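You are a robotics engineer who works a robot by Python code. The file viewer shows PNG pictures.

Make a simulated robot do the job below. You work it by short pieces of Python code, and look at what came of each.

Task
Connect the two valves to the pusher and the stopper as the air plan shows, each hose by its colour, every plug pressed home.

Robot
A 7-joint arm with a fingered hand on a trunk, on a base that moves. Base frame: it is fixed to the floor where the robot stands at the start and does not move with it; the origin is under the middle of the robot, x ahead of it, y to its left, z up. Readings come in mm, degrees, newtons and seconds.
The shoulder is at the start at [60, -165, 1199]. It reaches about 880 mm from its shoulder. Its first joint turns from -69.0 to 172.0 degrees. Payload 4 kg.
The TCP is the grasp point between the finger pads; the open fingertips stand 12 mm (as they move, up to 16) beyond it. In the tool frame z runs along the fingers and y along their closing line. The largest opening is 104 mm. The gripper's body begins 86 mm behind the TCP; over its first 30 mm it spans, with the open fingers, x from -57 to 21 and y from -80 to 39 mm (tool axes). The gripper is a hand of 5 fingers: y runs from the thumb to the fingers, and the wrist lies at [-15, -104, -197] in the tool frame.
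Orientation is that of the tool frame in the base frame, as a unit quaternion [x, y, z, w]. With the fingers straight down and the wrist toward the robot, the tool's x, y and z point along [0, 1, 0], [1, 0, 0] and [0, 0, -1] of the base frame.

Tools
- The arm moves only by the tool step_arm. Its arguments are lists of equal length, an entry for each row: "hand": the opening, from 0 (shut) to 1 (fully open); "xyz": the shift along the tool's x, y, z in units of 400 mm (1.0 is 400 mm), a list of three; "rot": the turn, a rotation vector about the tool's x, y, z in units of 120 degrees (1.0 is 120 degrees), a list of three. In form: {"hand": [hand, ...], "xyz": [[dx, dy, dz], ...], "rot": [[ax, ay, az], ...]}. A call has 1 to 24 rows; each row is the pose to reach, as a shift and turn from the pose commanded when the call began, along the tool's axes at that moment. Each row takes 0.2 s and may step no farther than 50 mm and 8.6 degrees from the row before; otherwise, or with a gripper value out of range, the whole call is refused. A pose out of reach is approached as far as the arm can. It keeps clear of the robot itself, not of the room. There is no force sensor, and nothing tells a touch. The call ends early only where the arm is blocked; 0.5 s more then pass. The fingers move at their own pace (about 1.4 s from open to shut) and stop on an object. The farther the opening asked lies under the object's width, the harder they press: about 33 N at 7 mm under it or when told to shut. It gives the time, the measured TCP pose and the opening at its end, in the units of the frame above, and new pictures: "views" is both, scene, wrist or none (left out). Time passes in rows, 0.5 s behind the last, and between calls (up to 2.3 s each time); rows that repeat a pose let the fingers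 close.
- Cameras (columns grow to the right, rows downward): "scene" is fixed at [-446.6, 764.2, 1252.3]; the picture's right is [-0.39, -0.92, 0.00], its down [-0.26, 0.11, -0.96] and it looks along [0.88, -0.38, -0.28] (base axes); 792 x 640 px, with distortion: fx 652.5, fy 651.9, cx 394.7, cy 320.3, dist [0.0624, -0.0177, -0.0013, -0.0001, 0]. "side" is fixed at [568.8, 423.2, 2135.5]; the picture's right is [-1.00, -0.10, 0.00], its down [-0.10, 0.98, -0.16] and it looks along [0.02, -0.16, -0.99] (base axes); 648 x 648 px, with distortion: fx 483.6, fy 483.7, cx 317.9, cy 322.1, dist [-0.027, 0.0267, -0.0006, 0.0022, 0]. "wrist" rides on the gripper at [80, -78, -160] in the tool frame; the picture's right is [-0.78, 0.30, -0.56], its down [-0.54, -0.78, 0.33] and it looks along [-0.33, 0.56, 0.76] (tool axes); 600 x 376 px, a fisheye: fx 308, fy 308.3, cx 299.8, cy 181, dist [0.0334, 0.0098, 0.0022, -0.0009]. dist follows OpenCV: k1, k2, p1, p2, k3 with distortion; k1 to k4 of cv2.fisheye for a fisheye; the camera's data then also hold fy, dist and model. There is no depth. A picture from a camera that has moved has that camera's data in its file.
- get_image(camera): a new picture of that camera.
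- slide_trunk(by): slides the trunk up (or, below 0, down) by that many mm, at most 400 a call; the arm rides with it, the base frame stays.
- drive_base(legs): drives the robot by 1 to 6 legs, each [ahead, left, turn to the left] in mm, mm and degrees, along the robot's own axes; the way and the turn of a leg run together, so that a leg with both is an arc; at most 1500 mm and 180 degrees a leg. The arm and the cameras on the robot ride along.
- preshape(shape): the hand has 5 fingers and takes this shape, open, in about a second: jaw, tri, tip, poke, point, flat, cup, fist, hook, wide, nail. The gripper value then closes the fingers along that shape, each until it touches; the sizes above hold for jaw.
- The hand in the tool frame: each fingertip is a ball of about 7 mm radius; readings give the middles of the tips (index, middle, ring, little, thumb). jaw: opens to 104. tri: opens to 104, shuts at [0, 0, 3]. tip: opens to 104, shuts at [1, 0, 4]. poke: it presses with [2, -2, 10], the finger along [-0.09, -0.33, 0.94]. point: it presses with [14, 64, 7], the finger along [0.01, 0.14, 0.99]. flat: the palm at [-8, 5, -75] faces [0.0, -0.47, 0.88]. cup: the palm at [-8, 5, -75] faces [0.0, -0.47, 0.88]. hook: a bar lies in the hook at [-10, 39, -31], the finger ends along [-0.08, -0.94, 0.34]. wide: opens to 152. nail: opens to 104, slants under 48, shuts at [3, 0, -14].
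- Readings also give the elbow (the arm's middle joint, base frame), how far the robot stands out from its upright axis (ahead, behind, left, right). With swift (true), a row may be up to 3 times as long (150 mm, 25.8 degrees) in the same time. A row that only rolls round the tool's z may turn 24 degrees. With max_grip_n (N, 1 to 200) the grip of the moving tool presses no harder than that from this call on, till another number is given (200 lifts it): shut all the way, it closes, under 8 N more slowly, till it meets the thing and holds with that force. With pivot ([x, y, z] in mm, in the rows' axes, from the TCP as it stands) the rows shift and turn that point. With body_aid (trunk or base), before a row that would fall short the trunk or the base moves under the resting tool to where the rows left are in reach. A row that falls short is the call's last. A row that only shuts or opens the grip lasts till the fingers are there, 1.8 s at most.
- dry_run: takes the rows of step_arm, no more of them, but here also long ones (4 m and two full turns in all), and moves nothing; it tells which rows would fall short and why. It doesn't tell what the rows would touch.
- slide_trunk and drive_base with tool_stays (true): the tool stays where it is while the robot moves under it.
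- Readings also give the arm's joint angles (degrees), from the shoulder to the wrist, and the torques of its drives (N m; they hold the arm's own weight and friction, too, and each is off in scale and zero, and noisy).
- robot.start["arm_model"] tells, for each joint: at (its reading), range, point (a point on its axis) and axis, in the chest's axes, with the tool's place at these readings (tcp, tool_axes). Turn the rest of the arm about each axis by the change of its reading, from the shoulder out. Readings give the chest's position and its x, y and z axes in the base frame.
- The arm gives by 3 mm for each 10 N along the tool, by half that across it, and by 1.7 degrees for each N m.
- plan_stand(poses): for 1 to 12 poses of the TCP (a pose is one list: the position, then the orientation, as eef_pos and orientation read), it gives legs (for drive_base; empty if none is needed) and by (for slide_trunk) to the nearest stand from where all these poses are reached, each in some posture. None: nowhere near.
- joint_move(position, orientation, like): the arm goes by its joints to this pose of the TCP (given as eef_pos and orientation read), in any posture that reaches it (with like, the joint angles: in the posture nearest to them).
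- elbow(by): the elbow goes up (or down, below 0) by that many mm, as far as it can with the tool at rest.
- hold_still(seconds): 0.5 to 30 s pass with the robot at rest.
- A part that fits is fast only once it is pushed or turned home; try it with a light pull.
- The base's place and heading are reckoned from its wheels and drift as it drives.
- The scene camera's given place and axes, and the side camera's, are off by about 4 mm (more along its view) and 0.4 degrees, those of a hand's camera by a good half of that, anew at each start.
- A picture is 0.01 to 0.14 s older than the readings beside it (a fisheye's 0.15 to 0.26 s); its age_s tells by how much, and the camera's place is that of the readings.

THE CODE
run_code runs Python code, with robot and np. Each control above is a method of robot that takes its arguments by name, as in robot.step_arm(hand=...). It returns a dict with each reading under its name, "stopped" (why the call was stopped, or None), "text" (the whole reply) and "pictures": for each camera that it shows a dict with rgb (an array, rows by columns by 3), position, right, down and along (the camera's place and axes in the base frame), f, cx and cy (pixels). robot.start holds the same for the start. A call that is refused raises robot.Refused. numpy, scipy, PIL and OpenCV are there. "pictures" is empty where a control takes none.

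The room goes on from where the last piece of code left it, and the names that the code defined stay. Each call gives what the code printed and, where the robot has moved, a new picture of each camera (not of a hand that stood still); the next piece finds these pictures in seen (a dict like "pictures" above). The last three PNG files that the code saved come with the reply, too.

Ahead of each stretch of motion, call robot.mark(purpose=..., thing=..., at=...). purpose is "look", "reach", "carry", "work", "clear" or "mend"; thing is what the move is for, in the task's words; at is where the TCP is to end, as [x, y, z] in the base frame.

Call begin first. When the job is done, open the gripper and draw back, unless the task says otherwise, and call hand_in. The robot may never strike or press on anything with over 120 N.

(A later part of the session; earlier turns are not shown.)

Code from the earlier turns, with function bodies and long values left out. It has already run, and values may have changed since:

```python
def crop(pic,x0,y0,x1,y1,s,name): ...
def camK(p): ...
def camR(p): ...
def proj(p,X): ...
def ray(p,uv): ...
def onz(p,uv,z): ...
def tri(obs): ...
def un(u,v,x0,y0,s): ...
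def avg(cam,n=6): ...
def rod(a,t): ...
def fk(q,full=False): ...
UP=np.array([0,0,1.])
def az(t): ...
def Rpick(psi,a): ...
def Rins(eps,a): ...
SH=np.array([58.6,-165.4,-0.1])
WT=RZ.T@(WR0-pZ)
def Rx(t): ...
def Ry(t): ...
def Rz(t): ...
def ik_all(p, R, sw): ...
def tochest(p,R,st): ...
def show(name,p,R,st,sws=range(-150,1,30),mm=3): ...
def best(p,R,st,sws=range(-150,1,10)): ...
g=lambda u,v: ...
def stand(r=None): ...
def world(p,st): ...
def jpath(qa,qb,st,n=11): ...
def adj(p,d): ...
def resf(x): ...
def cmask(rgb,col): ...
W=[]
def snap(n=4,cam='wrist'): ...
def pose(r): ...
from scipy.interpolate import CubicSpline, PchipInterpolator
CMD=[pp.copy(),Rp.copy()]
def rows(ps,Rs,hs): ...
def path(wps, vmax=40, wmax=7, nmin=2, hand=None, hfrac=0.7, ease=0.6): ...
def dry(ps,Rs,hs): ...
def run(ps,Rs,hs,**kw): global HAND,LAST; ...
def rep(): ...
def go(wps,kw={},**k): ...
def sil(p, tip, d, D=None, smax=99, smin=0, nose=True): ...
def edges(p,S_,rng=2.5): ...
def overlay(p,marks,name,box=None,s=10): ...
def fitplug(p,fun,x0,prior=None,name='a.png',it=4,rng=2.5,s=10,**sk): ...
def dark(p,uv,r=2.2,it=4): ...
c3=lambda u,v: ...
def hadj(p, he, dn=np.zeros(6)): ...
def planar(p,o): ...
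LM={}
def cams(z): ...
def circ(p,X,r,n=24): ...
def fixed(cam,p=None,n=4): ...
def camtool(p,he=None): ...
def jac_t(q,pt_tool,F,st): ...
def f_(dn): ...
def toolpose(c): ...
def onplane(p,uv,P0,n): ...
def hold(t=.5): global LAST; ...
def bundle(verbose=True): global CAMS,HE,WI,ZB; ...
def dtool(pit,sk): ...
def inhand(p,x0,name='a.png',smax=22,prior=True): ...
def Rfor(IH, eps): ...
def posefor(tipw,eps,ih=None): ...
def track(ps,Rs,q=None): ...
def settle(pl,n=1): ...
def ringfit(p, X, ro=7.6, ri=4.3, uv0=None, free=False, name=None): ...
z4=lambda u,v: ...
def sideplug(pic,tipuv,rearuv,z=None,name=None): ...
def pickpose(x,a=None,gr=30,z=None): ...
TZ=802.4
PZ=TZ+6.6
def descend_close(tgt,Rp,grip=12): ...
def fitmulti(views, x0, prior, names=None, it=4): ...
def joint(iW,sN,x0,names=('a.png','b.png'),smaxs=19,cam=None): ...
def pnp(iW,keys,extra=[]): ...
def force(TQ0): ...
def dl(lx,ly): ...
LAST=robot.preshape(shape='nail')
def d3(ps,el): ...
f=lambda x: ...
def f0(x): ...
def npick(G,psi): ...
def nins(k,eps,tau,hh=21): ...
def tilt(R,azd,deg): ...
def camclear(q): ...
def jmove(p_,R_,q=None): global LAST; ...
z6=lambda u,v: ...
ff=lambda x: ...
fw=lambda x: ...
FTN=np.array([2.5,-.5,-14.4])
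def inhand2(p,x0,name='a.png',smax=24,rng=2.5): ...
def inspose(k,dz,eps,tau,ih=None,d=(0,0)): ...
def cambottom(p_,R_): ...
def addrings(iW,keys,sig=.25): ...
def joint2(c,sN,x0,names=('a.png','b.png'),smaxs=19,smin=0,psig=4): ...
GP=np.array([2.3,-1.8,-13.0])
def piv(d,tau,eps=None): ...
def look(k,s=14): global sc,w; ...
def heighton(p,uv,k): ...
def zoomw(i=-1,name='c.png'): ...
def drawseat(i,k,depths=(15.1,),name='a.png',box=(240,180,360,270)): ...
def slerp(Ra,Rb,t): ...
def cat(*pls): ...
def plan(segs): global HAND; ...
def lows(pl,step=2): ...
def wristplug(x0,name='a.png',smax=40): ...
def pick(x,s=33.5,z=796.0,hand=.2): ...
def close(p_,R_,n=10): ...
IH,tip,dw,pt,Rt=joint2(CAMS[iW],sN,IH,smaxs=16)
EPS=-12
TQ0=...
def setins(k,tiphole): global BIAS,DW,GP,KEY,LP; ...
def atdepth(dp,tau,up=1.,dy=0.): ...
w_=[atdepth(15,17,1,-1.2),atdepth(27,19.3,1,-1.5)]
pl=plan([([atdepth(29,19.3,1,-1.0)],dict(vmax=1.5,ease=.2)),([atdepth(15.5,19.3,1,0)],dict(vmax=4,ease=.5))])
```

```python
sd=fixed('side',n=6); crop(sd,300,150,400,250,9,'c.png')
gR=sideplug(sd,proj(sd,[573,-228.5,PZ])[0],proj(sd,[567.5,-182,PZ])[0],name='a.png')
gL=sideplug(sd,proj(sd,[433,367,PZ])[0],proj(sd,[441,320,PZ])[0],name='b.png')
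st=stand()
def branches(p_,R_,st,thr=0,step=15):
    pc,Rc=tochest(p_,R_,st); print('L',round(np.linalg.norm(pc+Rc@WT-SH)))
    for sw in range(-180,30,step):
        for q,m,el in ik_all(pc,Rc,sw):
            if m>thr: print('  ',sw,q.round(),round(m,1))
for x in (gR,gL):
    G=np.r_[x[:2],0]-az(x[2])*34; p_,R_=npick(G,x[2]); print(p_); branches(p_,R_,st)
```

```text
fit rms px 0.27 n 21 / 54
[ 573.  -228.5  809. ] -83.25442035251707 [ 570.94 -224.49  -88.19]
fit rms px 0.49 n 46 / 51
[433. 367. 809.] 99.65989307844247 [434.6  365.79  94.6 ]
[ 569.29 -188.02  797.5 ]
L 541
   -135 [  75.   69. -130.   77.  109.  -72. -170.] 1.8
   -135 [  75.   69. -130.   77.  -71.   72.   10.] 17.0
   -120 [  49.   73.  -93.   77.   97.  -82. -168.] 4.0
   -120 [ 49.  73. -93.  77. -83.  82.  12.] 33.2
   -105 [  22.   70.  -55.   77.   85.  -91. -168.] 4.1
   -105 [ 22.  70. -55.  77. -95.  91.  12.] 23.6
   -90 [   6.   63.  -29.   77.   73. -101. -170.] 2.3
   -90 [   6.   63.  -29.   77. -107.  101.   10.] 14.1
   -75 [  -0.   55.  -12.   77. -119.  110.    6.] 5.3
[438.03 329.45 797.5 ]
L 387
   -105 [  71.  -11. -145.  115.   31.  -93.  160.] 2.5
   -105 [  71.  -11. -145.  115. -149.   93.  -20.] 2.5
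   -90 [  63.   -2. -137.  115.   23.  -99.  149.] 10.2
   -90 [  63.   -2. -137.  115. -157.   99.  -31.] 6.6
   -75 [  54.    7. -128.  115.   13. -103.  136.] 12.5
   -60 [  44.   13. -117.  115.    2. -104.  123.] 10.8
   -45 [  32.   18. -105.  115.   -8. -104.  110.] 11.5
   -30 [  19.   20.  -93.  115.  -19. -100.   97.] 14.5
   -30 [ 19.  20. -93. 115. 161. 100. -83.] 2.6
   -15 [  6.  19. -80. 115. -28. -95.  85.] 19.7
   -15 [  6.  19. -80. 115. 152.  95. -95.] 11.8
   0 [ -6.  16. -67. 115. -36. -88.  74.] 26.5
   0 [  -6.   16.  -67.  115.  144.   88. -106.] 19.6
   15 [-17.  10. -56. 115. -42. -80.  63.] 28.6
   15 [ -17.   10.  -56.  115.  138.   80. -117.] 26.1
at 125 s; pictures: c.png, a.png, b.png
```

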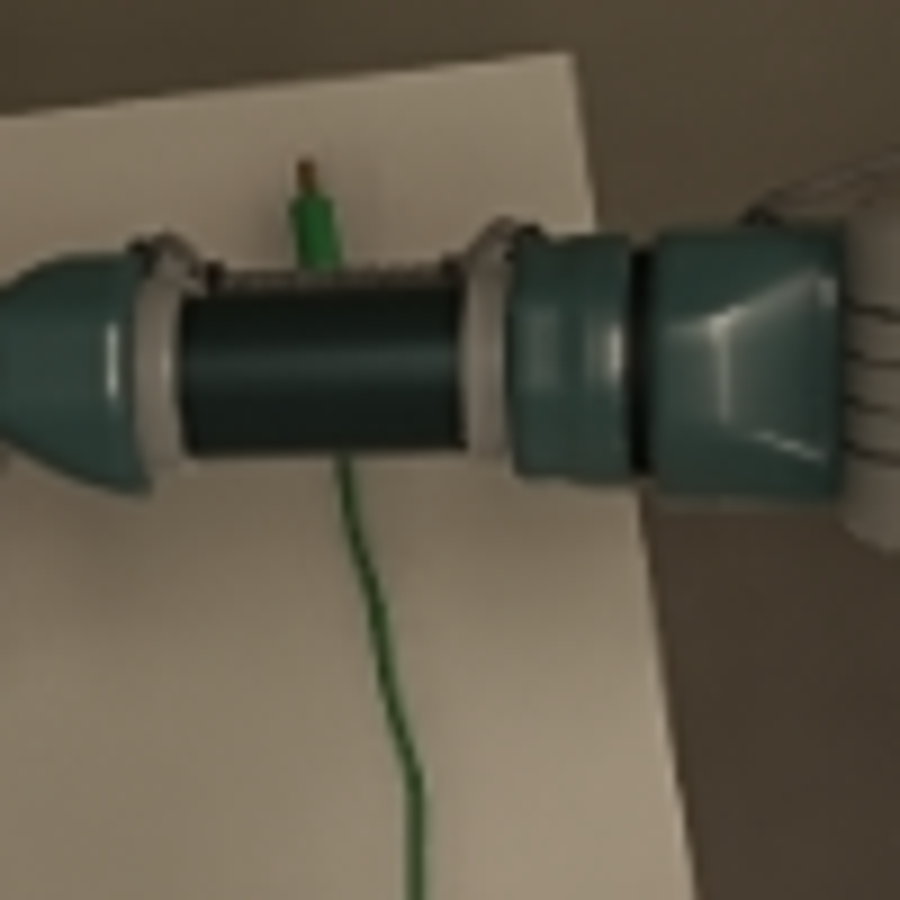

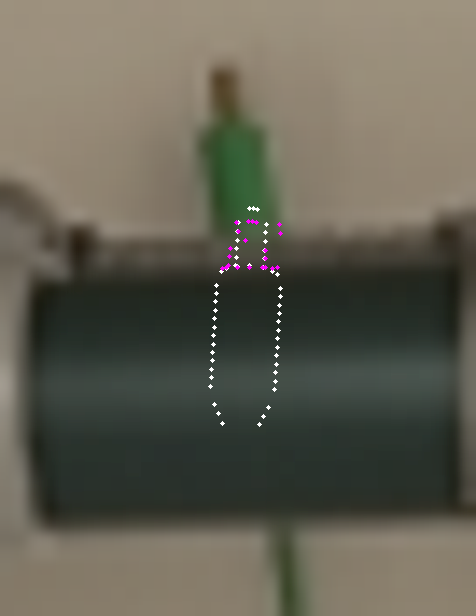

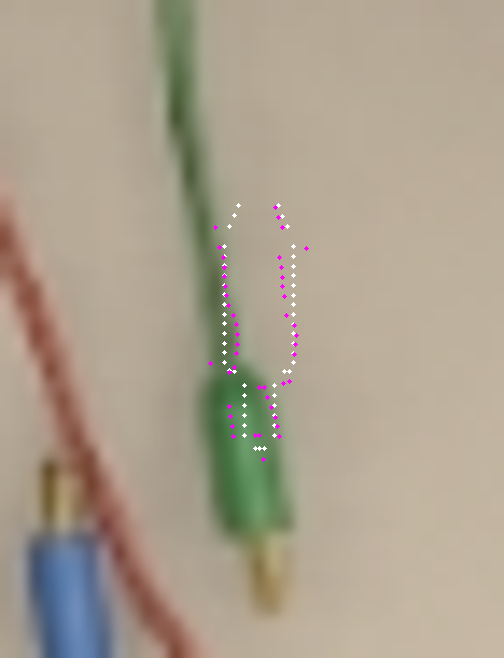

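```python
gR=sideplug(sd,un(305,158,300,150,9),un(322,300,300,150,9),name='a.png')
gL=sideplug(sd,proj(sd,[428,398,PZ])[0],proj(sd,[437,350,PZ])[0],name='b.png')
for ps_ in (-83,-88,-78):
  for a in (0,10):
    G=np.r_[gR[:2],0]-az(ps_)*34; R_=Rpick(ps_,a); p_=np.array([G[0],G[1],TZ+9.5])-R_@FTN
    b=best(p_,R_,st,range(-150,-80,5)); print(ps_,a,round(b[0],1),b[1],b[2].round())
```

```text
fit rms px 0.22 n 52 / 54
[ 580.01 -256.97  809.  ] -78.67929609094385 [ 580.56 -255.34  -75.68]
fit rms px 0.27 n 51 / 51
[428. 398. 809.] 100.61965527615511 [431.57 397.65 101.19]
-83 0 -3.6 -115 [  37.   72.  -77.   73.   89.  -86. -176.]
-83 10 8.6 -125 [  59.   71. -107.   77.   90.  -80. -163.]
-88 0 -1.7 -110 [  30.   71.  -65.   71.   88.  -89. -174.]
-88 10 10.0 -120 [  50.   71.  -94.   75.   89.  -84. -162.]
-78 0 -5.3 -85 [   2.   61.  -21.   76.   62. -104.  177.]
-78 10 7.4 -130 [  68.   70. -120.   80.   90.  -77. -165.]
at 125 s; pictures: a.png, b.png
```

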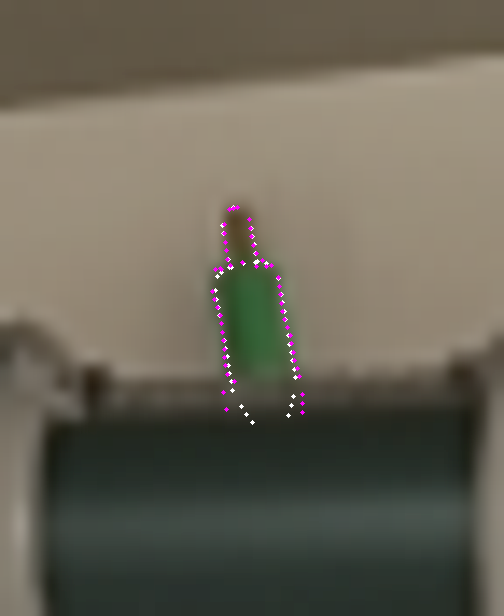

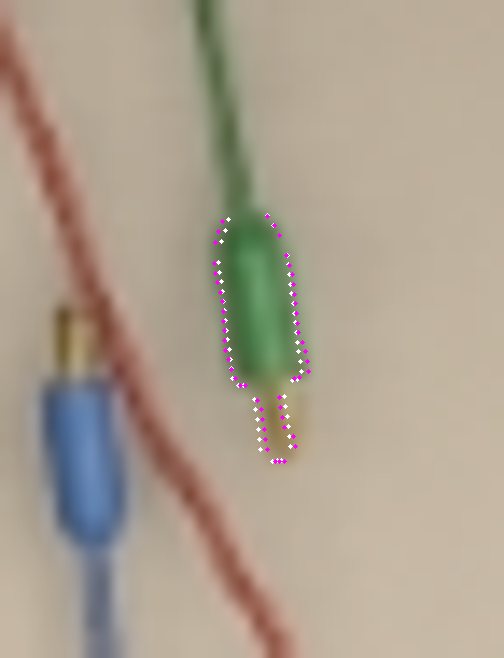

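```python
AP=11
def npick2(x,s=34.,a=None,zt=TZ+8.0):
    a=AP if a is None else a
    G=np.r_[x[:2],0]-az(x[2])*s; R=Rpick(x[2],a); return np.array([G[0],G[1],zt])-R@FTN,R
pG,RG=npick2(gR); print(pG)
p0=CMD[0]+[0,0,-2]; R0=CMD[1].copy(); e=az(EPS)
wps=[(p0-42*e+[0,0,26],Rins(EPS,24)),(np.array([760,-70,945.]),slerp(R0,RG,.3)),(np.array([630,-170,915.]),slerp(R0,RG,.75)),(pG+[0,0,42],RG)]
pl=settle(plan([([(p0,R0)],dict(nmin=2,hand=.22,hfrac=.5)),(wps[:1],dict(vmax=20,ease=.5)),(wps[1:],dict(vmax=42,wmax=7,ease=.5))]),1)
print(len(pl[0])); lows(pl,3); print(dry(*pl))
tr=track(pl[0][::2],pl[1][::2])
for t in tr: print(t)
print('OUT'); 
for eps in (-14,-5):
  p_,R_=inspose('OUT',2,eps,13,ih=[35,-1,-5]); print(eps,(p_+R_@[84,-85,-170]).round(),cambottom(p_,R_)); branches(p_,R_,st,15,20)
```

```text
[ 571.74 -222.81  795.79]
26
tcp [890. -39. 866.] low [827. -95. 858.] cam [700. -78. 843.] 825
tcp [849. -30. 892.] low [785. -86. 888.] cam [658. -69. 884.] 867
tcp [816. -42. 920.] low [767.  23. 911.] cam [ 636. -115.  936.] 920
tcp [770. -65. 944.] low [704. -16. 933.] cam [ 619. -174. 1001.] 985
tcp [717. -99. 941.] low [698. -83. 934.] cam [ 618. -228. 1049.] 1035
tcp [ 663. -142.  928.] low [ 639. -135.  922.] cam [ 629. -263. 1078.] 1068
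tcp [ 618. -181.  907.] low [ 592. -181.  905.] cam [ 646. -269. 1078.] 1070
tcp [ 586. -210.  863.] low [ 561. -216.  866.] cam [ 656. -258. 1038.] 1028
tcp [ 572. -223.  838.] low [ 596. -219.  843.] cam [ 659. -250. 1010.] 999
every row is in reach
fingertips at the last pose, as now bent (base frame): [[563.0, -227.0, 853.0], [570.0, -204.0, 894.0], [566.0, -185.0, 897.0], [564.0, -173.0, 901.0], [585.0, -220.0, 853.0]]
Traceback (most recent call last):
  File "code102", line 10, in <module>
    tr=track(pl[0][::2],pl[1][::2])
  File "code29", line 20, in track
    pc,Rc=tochest(p_,R_,st); c=[(np.abs(q2-q).sum()-2*min(m,15),q2,m,sw) for sw in range(-160,20,4) for q2,m,el in ik_all(pc,Rc,sw)]
                                                                                                                   ~~~~~~^^^^^^^^^^
  File "code5", line 32, in ik_all
    out.append((q,np.min(np.minimum(q-RG[:,0],RG[:,1]-q)),SH+Rs@E0))
                                    ~^~~~~~~~
ValueError: operands could not be broadcast together with shapes (7,) (3,)
at 125 s; pictures: scene, wrist, side
```

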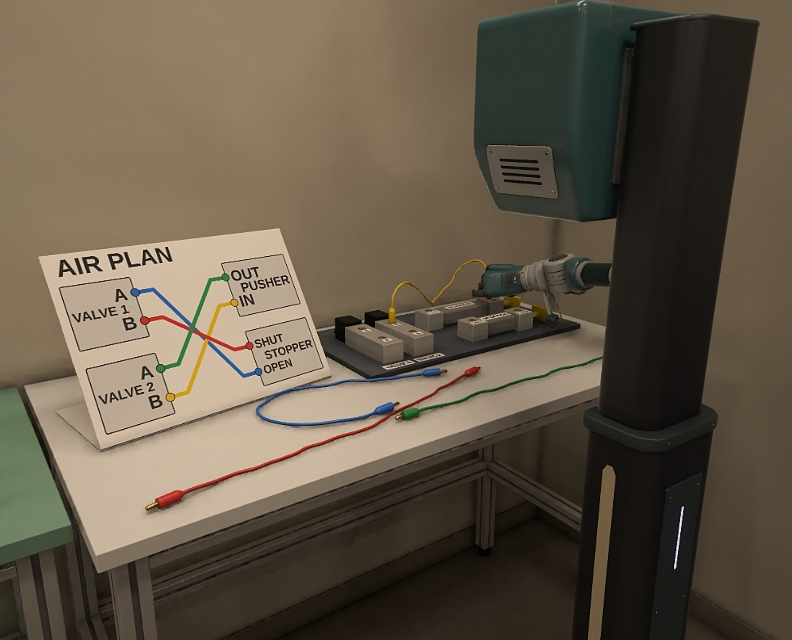

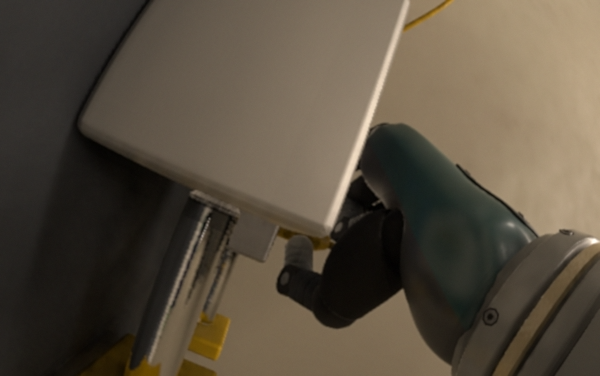

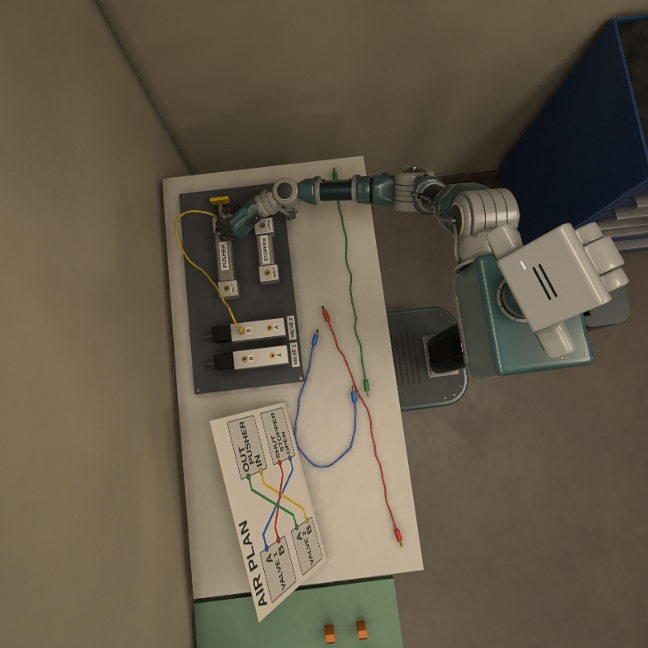

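```python
RgR=RG.copy(); RG=np.array(robot.start['arm_model']['range'],float)
import types
def gn(c): 
    s=set(c.co_names)
    for k in c.co_consts:
        if isinstance(k,types.CodeType): s|=gn(k)
    return s
used=set()
for n_,f_ in list(globals().items()):
    if isinstance(f_,types.FunctionType) and f_.__globals__ is globals(): used|={a for a in gn(f_.__code__) if a in globals() and not callable(globals()[a]) and not isinstance(globals()[a],types.ModuleType)}
print(sorted(used))
for t in track(pl[0][::2],pl[1][::2]): print(t)
for eps in (-14,-5):
  p_,R_=inspose('OUT',2,eps,13,ih=[35,-1,-5]); print(eps,(p_+R_@[84,-85,-170]).round(),cambottom(p_,R_)); branches(p_,R_,stand(),15,20)
```

```text
['A', 'AP', 'AX', 'BIAS', 'CAM', 'CAMS', 'CAMT0', 'CMD', 'DIM', 'DW', 'E0', 'EPS', 'EXTRA', 'F0', 'FH', 'FT', 'FTN', 'GP', 'GY', 'GZ', 'HAND', 'HE', 'IH', 'KEY', 'LAST', 'LM', 'LP', 'Ls', 'M', 'OBS', 'PT', 'PZ', 'R0t', 'RCT0', 'RG', 'RI', 'RO', 'RZ', 'S0', 'SH', 'SIGW', 'SOCK', 'T', 'T0', 'TZ', 'UP', 'W', 'WI', 'WT', 'ZB', 'c', 'i0', 'obs', 'q0', 'qs', 'r_', 'robot', 'sN', 'sc', 'w', 'x']
(array([   5.,   33.,    1.,   72.,  107.,  -25., -158.]), 14, -44)
(array([   2.,   35.,   -1.,   77.,  104.,  -23., -150.]), 22, -48)
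(array([  -4.,   38.,    1.,   87.,   89.,  -22., -129.]), 43, -52)
(array([  -7.,   46.,    1.,   92.,   89.,  -28., -126.]), 46, -60)
(array([ -11.,   51.,    6.,   96.,   90.,  -39., -127.]), 45, -64)
(array([ -13.,   54.,   13.,   98.,   90.,  -56., -131.]), 41, -64)
(array([ -14.,   59.,   15.,   97.,   92.,  -69., -137.]), 35, -68)
(array([ -14.,   63.,   14.,   96.,   91.,  -82., -143.]), 29, -72)
(array([ -14.,   69.,    8.,   94.,   90.,  -89., -150.]), 22, -80)
(array([ -11.,   74.,   -1.,   93.,   87.,  -94., -156.]), 16, -88)
(array([  -4.,   75.,  -14.,   93.,   80.,  -98., -161.]), 11, -92)
(array([   4.,   74.,  -28.,   90.,   73., -100., -165.]), 7, -96)
(array([   5.,   70.,  -33.,   88.,   65., -102., -168.]), 4, -96)
-14 [653. 102. 844.] 824.7912256167664
L 496
   -120 [  67.   45. -124.   90.  -50.  -56.   60.] 23.2
   -120 [  67.   45. -124.   90.  130.   56. -120.] 23.2
   -100 [ 48.  50. -95.  90. -56. -44.  49.] 52.0
   -100 [  48.   50.  -95.   90.  124.   44. -131.] 40.3
   -80 [ 27.  47. -65.  90. -60. -32.  36.] 54.1
   -80 [  27.   47.  -65.   90.  120.   32. -144.] 28.4
   -60 [ 12.  39. -40.  90. -58. -19.  19.] 54.1
   -40 [  4.  27. -21.  90. -27.  -8. -27.] 50.3
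   -20 [   1.   14.   -5.   90.   48.  -12. -116.] 36.9
   -20 [   1.   14.   -5.   90. -132.   12.   64.] 31.7
   0 [   1.    0.   10.   90.   60.  -24. -144.] 23.2
   0 [   1.    0.   10.   90. -120.   24.   36.] 23.2
-5 [661.  74. 844.] 824.7912256167664
L 504
   -120 [  65.   49. -121.   88.  -65.  -47.   68.] 26.4
   -120 [  65.   49. -121.   88.  115.   47. -112.] 26.4
   -100 [ 45.  53. -90.  88. -73. -33.  60.] 56.2
   -100 [  45.   53.  -90.   88.  107.   33. -120.] 52.2
   -80 [ 24.  49. -59.  88. -80. -20.  53.] 56.2
   -80 [  24.   49.  -59.   88.  100.   20. -127.] 44.6
   -60 [ 11.  40. -35.  88. -86.  -5.  45.] 56.2
   -60 [  11.   40.  -35.   88.   94.    5. -135.] 36.8
   -40 [   4.   27.  -16.   88.   85.   -9. -141.] 31.4
   -40 [  4.  27. -16.  88. -95.   9.  39.] 50.5
   -20 [   2.   14.   -0.   88.   78.  -23. -148.] 23.8
   -20 [   2.   14.   -0.   88. -102.   23.   32.] 37.2
   0 [   3.    1.   14.   88.   71.  -37. -156.] 16.2
   0 [   3.    1.   14.   88. -109.   37.   24.] 23.8
at 125 s; pictures: none, as the robot has not moved
```

```python
t=dry(*plan([(wps[:1],dict(vmax=20,ease=.5)),(wps[1:]+[(pG+[0,0,-1],RgR)],dict(vmax=42,wmax=7,ease=.5))])); print(t)
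if t.startswith('every'):
    robot.mark(purpose='clear',thing='yellow plug in pusher IN',at=wps[0][0].round().tolist())
    run(*plan([([(p0,R0)],dict(nmin=2,hand=.22,hfrac=.5)),(wps[:1],dict(vmax=20,ease=.5))]))
    robot.mark(purpose='reach',thing='first plug of the green hose',at=pG.round().tolist())
    run(*settle(path(wps[1:],vmax=42,wmax=7,ease=.5),1))
def seat(k,name='b.png',sc_=None):
    sc_=sc_ or fixed('scene',n=6)
    overlay(sc_,[(proj(sc_,np.array([s_[0] for s_ in sil(sc_,LM[k]-UP*15.1,-UP,smin=15,nose=False)])),(255,255,255))],name,s=16)
seat('IN'); w=snap(); x=wristplug(gR)
```

```text
every row is in reach
fingertips at the last pose, as now bent (base frame): [[563.0, -227.0, 810.0], [570.0, -204.0, 851.0], [566.0, -185.0, 854.0], [564.0, -173.0, 858.0], [585.0, -220.0, 810.0]]
eef [849.3 -29.7 891.1] err [ 0.27  0.48 -0.8 ] [-0.07 -0.19  0.06] w 23.4 tips [1.2, 19.1, -13.5] [2.0, -20.1, -14.9] 
 q [-2.7, 47.0, -9.4, 87.3, 99.6, -12.8, -131.2] tq [8.34, 10.76, 6.97, 4.87, 0.36, 0.46, -0.01] chest z 1299.3
eef [ 572.3 -222.3  839. ] err [0.56 0.51 1.21] [ 0.21 -0.05  0.13] w 23.4 tips [1.2, 19.1, -13.5] [2.0, -20.1, -14.9] 
 q [5.5, 70.9, -32.9, 88.6, 65.2, -102.0, -168.1] tq [6.67, 13.88, 6.32, 1.24, -0.14, -0.75, -0.01] chest z 1298.1
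fit rms px 0.15 n 45 / 45
[ 580.56 -255.34  -75.68] -> [ 579.16 -255.52  -76.34]
at 132 s; pictures: scene, wrist, side, b.png, a.png
```

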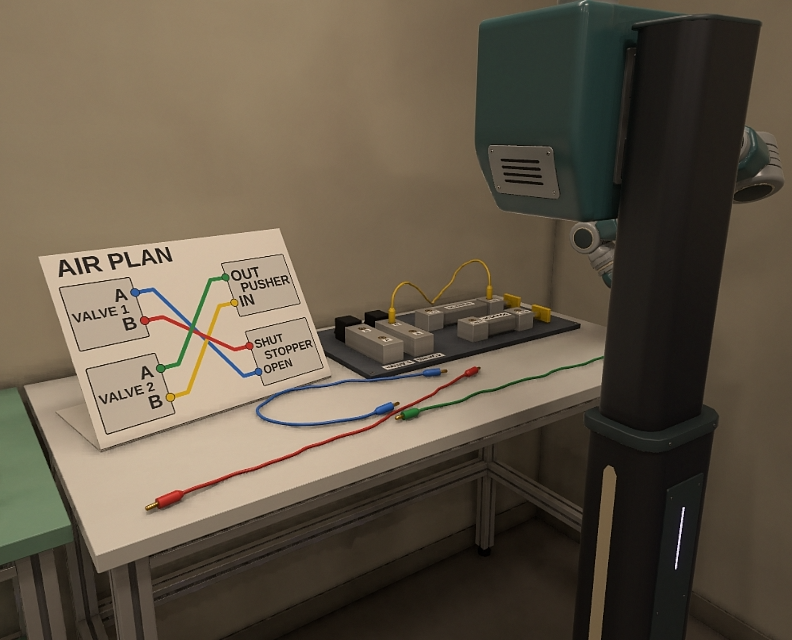

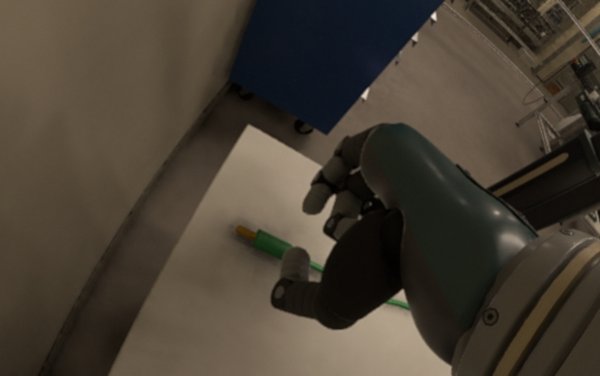

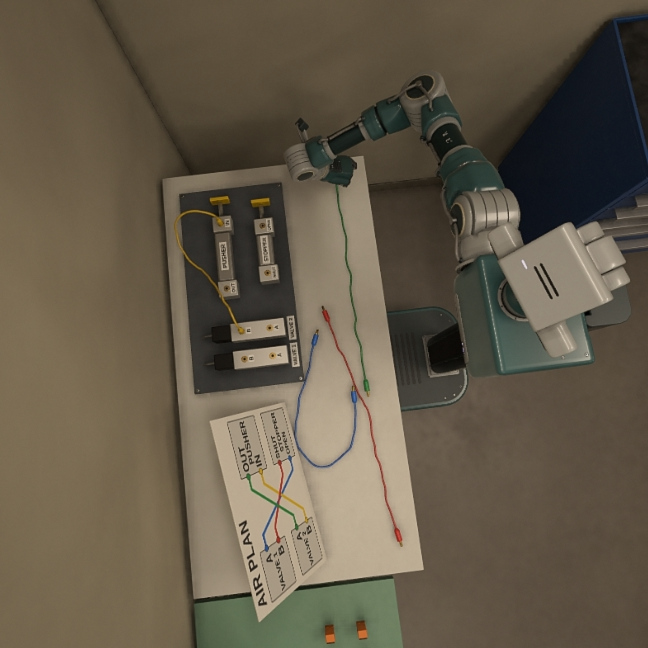

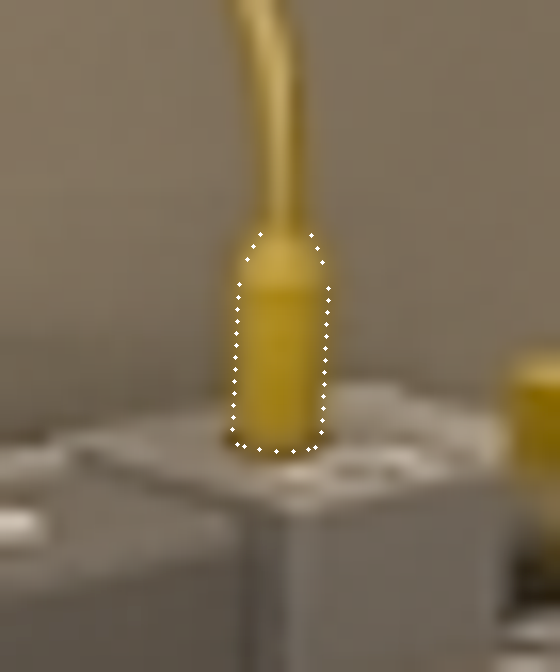

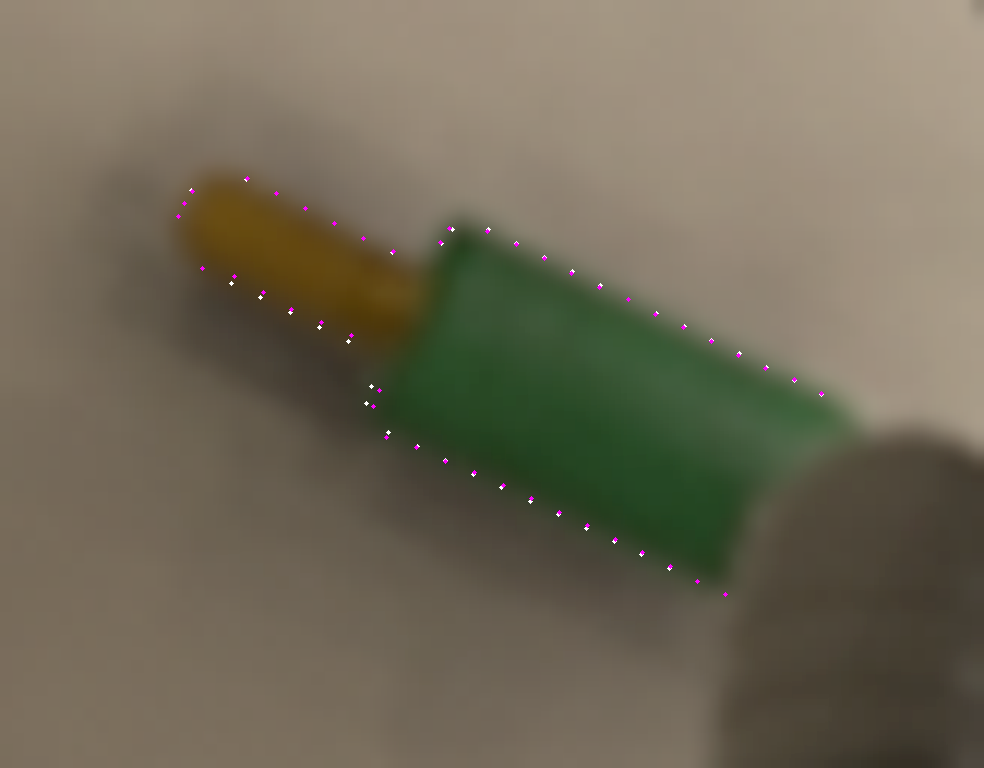

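```python
def pick2(x,s=34.,a=None,hand=.2):
    p_,R_=npick2(x,s,a)
    run(*settle(path([(p_+[0,0,14],R_),(p_,R_)],vmax=12,hand=hand,ease=.8),1)); return p_,R_
pk,Rk=pick2(x); w=snap(); crop(w,220,160,380,300,5,'b.png')
close(pk,Rk); w=snap(); IH=inhand2(W[-1],[34,-1.3,-6,11,0],name='a.png',smax=26)
```

```text
eef [ 571.  -224.2  796.6] err [ 0.29 -1.31  0.81] [-0.13  0.18  0.19] w 21.5 tips [1.5, 18.3, -12.5] [1.7, -18.8, -15.4] 
 q [7.1, 65.3, -35.5, 81.7, 60.7, -99.7, -169.8] tq [6.3, 14.01, 5.73, 2.03, -0.1, -0.68, 0.04] chest z 1298.1
eef [ 570.6 -223.7  796.4] err [-0.11 -0.81  1.21] [-0.29  0.16  0.18] w 7.7 tips [2.8, 10.4, -12.4] [2.6, -12.5, -14.7] 
 q [7.1, 65.3, -35.5, 81.8, 60.7, -99.6, -169.7] tq [7.0, 13.02, 5.12, 1.58, -0.06, -0.56, -0.11] chest z 1298.1
fit rms px 0.24 n 31 / 31
in hand [34.55 -1.14 -5.45 11.46  3.03] at the tips [  2.8   -2.86 -11.89]
at 135 s; pictures: scene, wrist, side, b.png, a.png
```

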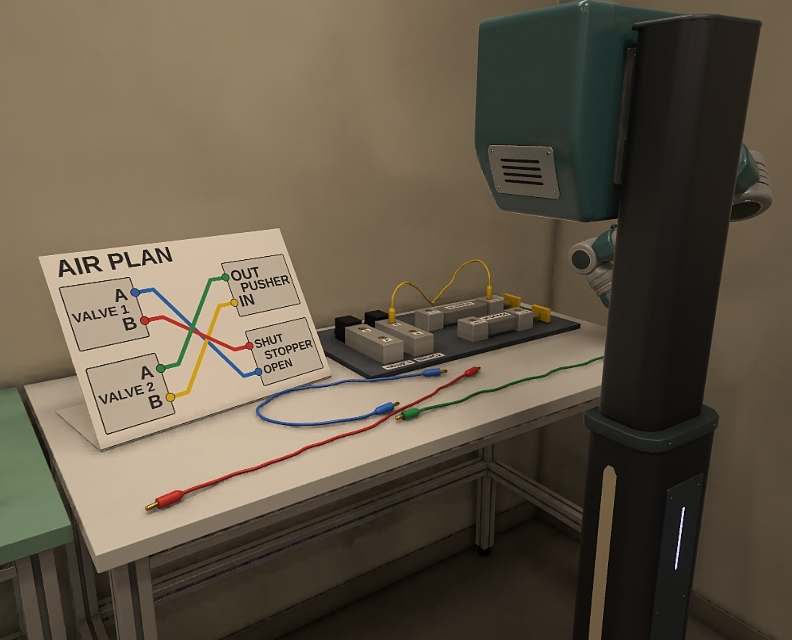

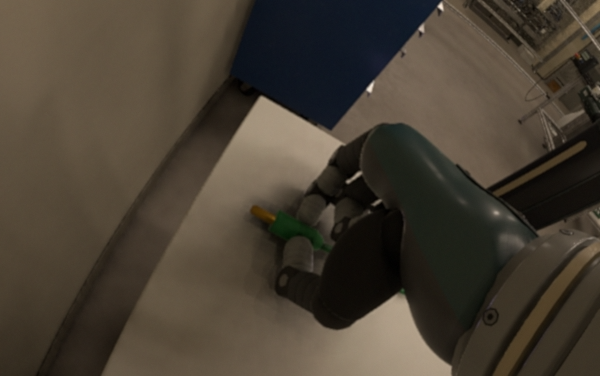

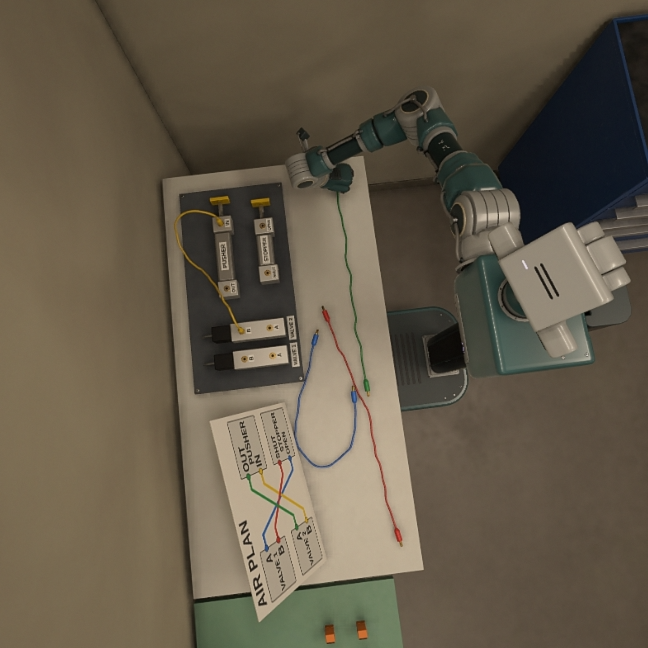

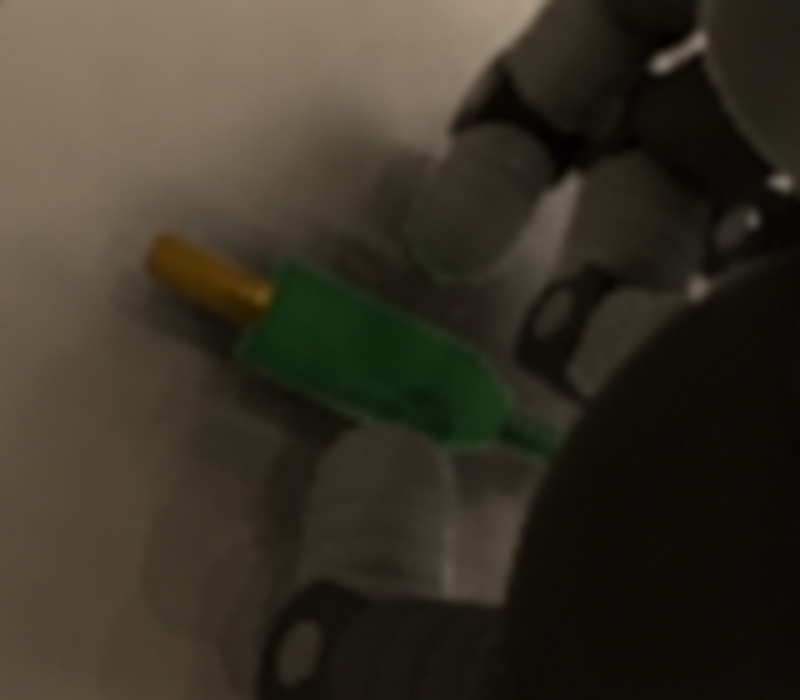

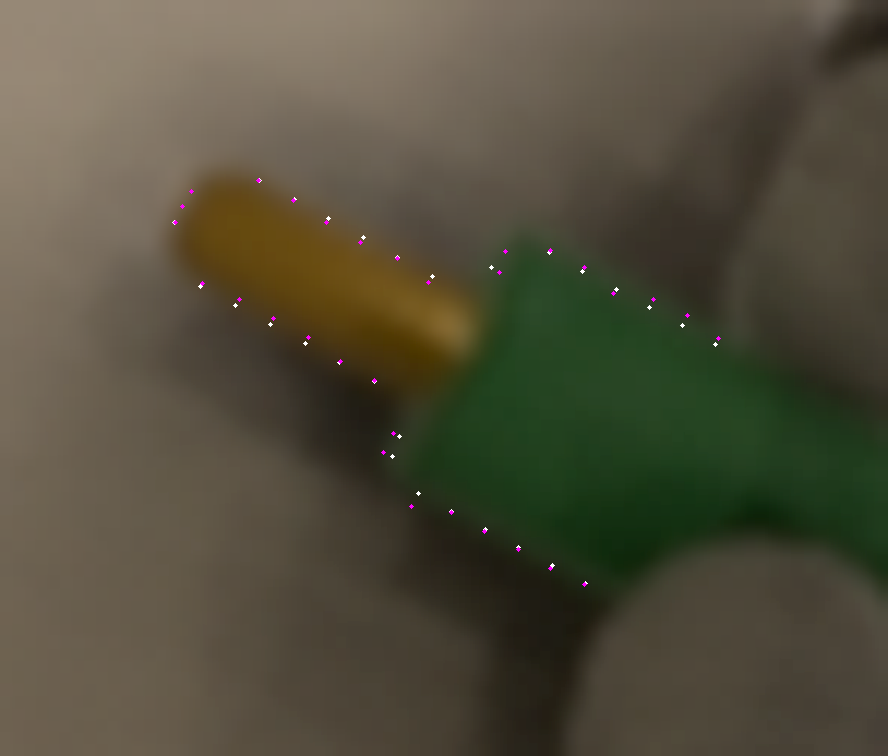

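```python
from scipy.ndimage import distance_transform_edt, label
from scipy.interpolate import CubicSpline
def cmask(p,col):
    im=p['rgb'].astype(float); r,g,b=im[...,0],im[...,1],im[...,2]; s=r+g+b+1
    if col=='y': return ((r-b)/s>.30)&(g/r>.68)
    if col=='g': return (g/s>.40)&(g>r*1.12)
    if col=='r': return (r/s>.50)&(g/r<.55)
    if col=='b': return (b/s>.36)&(b>r*1.2)
sc=fixed('scene',n=6); sd=fixed('side',n=6)
crop(sc,370,245,510,335,8,'a.png'); crop(sd,160,195,290,345,7,'b.png')
```

```text
at 135 s; pictures: a.png, b.png
```

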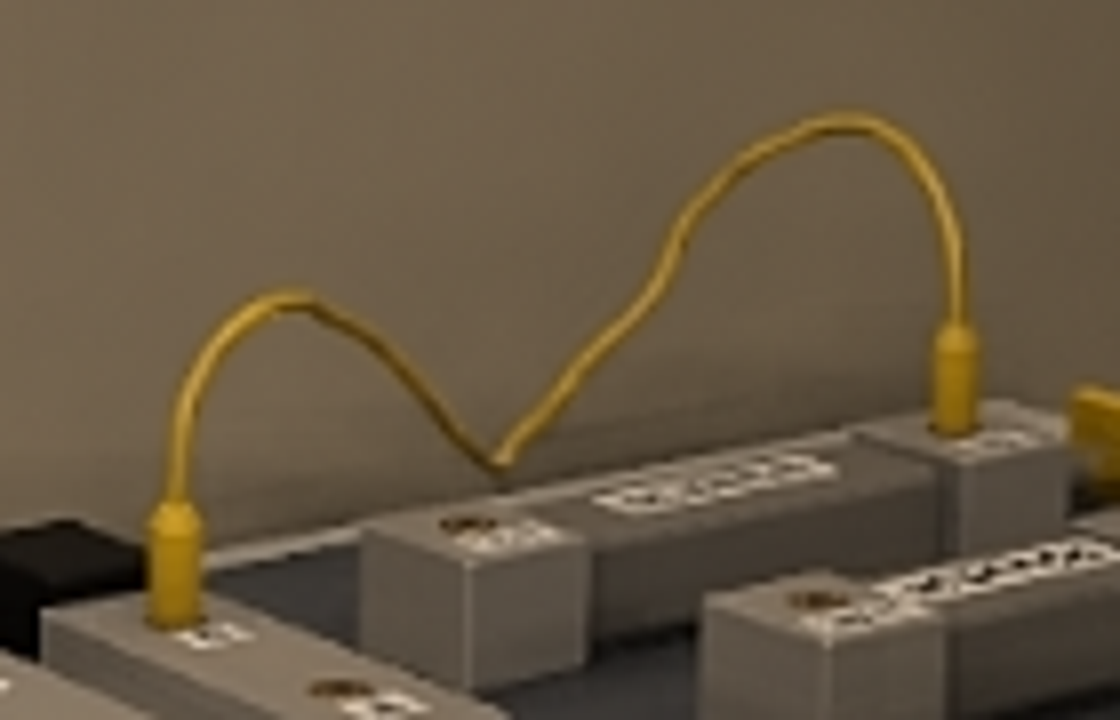

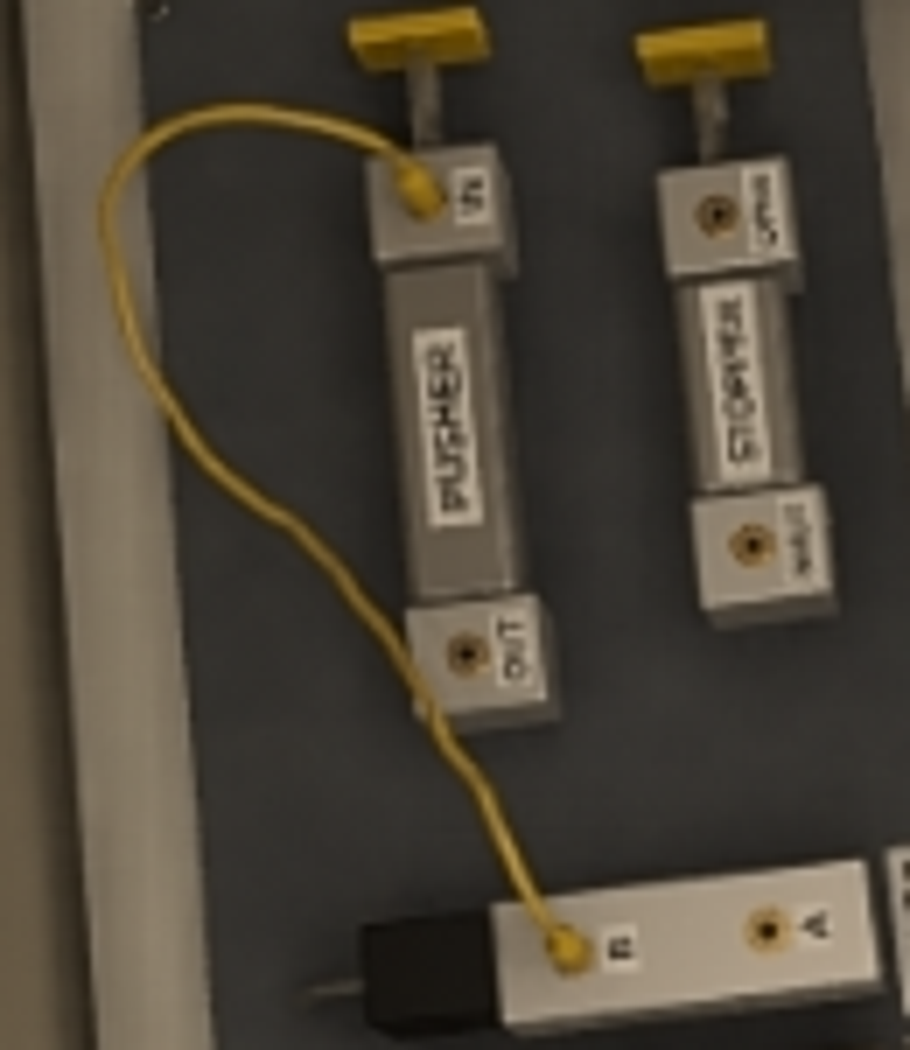

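```python
def hose3d(sdpts,scpts,sd,sc,zr=(800,1150)):
    cs=np.array(scpts,float); t=np.r_[0,np.cumsum(np.linalg.norm(np.diff(cs,axis=0),axis=1))]; C_=PchipInterpolator(t,cs)(np.linspace(0,t[-1],400)); out=[]
    for uv in sdpts:
        zs=np.arange(*zr,1.); X=np.array([onz(sd,uv,z) for z in zs[::10]]); X=np.c_[np.interp(zs,X[:,2],X[:,0]),np.interp(zs,X[:,2],X[:,1]),zs]
        d=np.linalg.norm(proj(sc,X)[:,None]-C_[None],axis=2).min(1); i=np.argmin(d); out.append(X[i]); print(X[i].round(),d[i].round(1))
    return np.array(out)
YH=hose3d([un(u,v,160,195,7) for u,v in [(520,885),(485,800),(445,740),(410,675),(370,615),(290,525),(200,450),(130,330)]],[un(u,v,370,245,8) for u,v in [(178,490),(190,395),(230,330),(295,297),(370,345),(440,420),(498,467),(570,380),(650,300),(700,205),(770,145),(850,122)]],sd,sc)
for eps in (-14,-5,3):
    p_,R_=inspose('OUT',-15,eps,17); print(eps,'hose in tool frame\n',((YH-p_)@R_).round()[:6].tolist(),'V2B',((LM['V2B']-p_)@R_).round(),'cam',(p_+R_@[84,-85,-170]).round())
```

```text
[795. 242. 922.] 0.1
[810. 213. 931.] 0.2
[829. 191. 921.] 0.1
[850. 163. 899.] 0.1
[874. 136. 874.] 0.1
[917.  96. 845.] 0.1
[960.  66. 836.] 0.1
[987.  26. 858.] 0.1
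-14 hose in tool frame
 [[-26.0, 84.0, -94.0], [-41.0, 60.0, -77.0], [-39.0, 43.0, -51.0], [-26.0, 21.0, -19.0], [-10.0, 1.0, 17.0], [2.0, -28.0, 75.0]] V2B [ 44.  96. -87.] cam [653. 103. 839.]
-5 hose in tool frame
 [[-31.0, 94.0, -81.0], [-44.0, 67.0, -67.0], [-41.0, 46.0, -44.0], [-27.0, 20.0, -15.0], [-10.0, -5.0, 17.0], [4.0, -41.0, 70.0]] V2B [ 39. 107. -72.] cam [661.  74. 839.]
3 hose in tool frame
 [[-35.0, 100.0, -68.0], [-47.0, 71.0, -58.0], [-43.0, 48.0, -37.0], [-27.0, 19.0, -12.0], [-10.0, -10.0, 16.0], [6.0, -52.0, 64.0]] V2B [ 34. 115. -56.] cam [672.  50. 839.]
at 135 s; pictures: none, as the robot has not moved
```

```python
EPS=-14; e=az(EPS)
ph,Rh=inspose('OUT',36,EPS,23,d=-48*e[:2])
R0=CMD[1].copy(); p0=CMD[0].copy()
wps=[(p0+[0,2,30],R0),(np.array([610,-150,930.]),slerp(R0,Rh,.25)),(np.array([690,10,1000.]),slerp(R0,Rh,.62)),(np.array([770,130,960.]),slerp(R0,Rh,.93)),(ph,Rh)]
pl=settle(plan([(wps[:1],dict(vmax=10,ease=.2)),(wps[1:],dict(vmax=40,wmax=7,ease=.4))]),1)
print(len(pl[0])); lows(pl,3); print(dry(*pl))
for t in track(pl[0][::2],pl[1][::2]): print(t)
```

```text
25
tcp [ 571. -222.  802.] low [ 595. -218.  808.] cam [ 658. -251.  974.] 964
tcp [ 571. -221.  825.] low [ 595. -217.  831.] cam [ 658. -249.  998.] 987
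tcp [ 587. -192.  881.] low [ 562. -195.  883.] cam [ 643. -256. 1057.] 1048
tcp [ 614. -143.  935.] low [ 588. -140.  932.] cam [ 617. -245. 1101.] 1094
tcp [650. -68. 980.] low [628. -57. 973.] cam [ 589. -192. 1117.] 1107
tcp [ 692.   13. 1000.] low [675.  31. 993.] cam [ 569. -107. 1094.] 1079
tcp [730.  83. 986.] low [672. 141. 977.] cam [ 564.   -8. 1031.] 1015
tcp [774. 133. 957.] low [732. 204. 950.] cam [586.  81. 962.] 945
tcp [811. 151. 918.] low [746.  97. 914.] cam [619. 118. 907.] 890
every row is in reach
fingertips at the last pose, as now bent (base frame): [[800.0, 164.0, 921.0], [763.0, 160.0, 949.0], [762.0, 158.0, 967.0], [761.0, 157.0, 980.0], [794.0, 141.0, 922.0]]
(array([   9.,   67.,  -38.,   83.,   63.,  -99., -169.]), 3, -96)
(array([   8.,   68.,  -36.,   85.,   64., -100., -168.]), 4, -96)
(array([   5.,   71.,  -32.,   89.,   69., -100., -165.]), 7, -96)
(array([   4.,   79.,  -30.,   94.,   82.,  -94., -159.]), 13, -100)
(array([  -6.,   86.,  -19.,   99.,   95.,  -85., -152.]), 20, -104)
(array([ -10.,   98.,  -19.,  104.,  112.,  -66., -147.]), 25, -116)
(array([  -8.,  104.,  -23.,  111.,  122.,  -49., -141.]), 31, -120)
(array([  -6.,  102.,  -22.,  118.,  118.,  -35., -126.]), 26, -116)
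(array([ -32.,  111.,   -6.,  122.,  113.,   -5., -109.]), 22, -128)
(array([ -53.,  131.,    0.,  124.,  130.,   32., -108.]), 13, -148)
(array([ -68.,  137.,   12.,  121.,  141.,   52., -110.]), -2, -148)
(array([ -82.,  142.,   22.,  112.,  146.,   62., -109.]), -16, -144)
(array([ -87.,  145.,   24.,  105.,  148.,   65., -106.]), -21, -144)
at 135 s; pictures: scene, wrist, side
```

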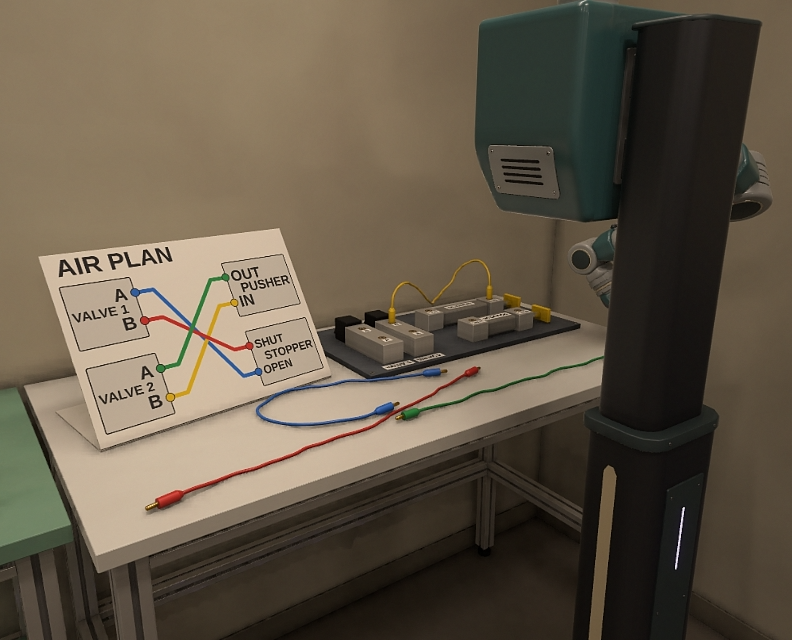

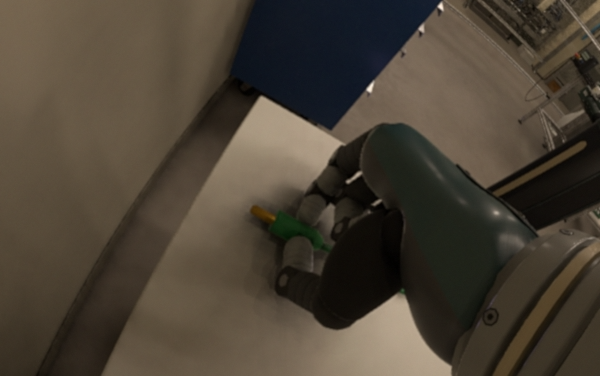

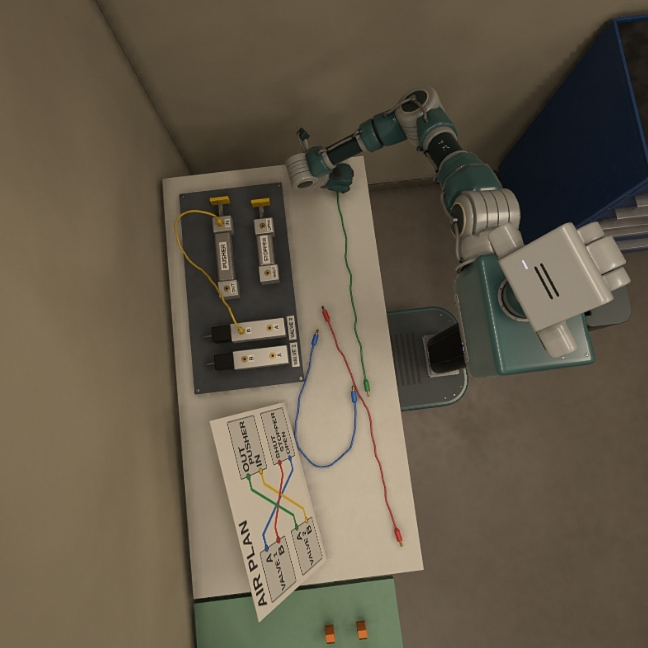

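```python
robot.mark(purpose='carry',thing='green plug to pusher OUT',at=ph.round().tolist())
pl=settle(plan([(wps[:1],dict(vmax=11,ease=.2)),(wps[1:],dict(vmax=42,wmax=7,ease=.4))]),1); print(len(pl[0]))
run(*pl); print(LAST['elbow'])
w=snap(); crop(w,150,100,400,300,5,'c.png')
```

```text
24
eef [812.8 148.6 917.2] err [ 1.44 -2.08 -1.15] [ 0.05 -0.   -0.01] w 6.8 tips [2.8, 10.4, -12.4] [2.6, -12.5, -14.7] 
 q [-0.9, 27.0, -14.8, 105.6, 10.9, -25.6, -59.9] tq [7.92, 5.12, 4.18, 7.4, 0.01, 1.08, -0.01] chest z 1297.5
[336.9, -69.7, 992.4]
at 141 s; pictures: scene, wrist, side, c.png
```

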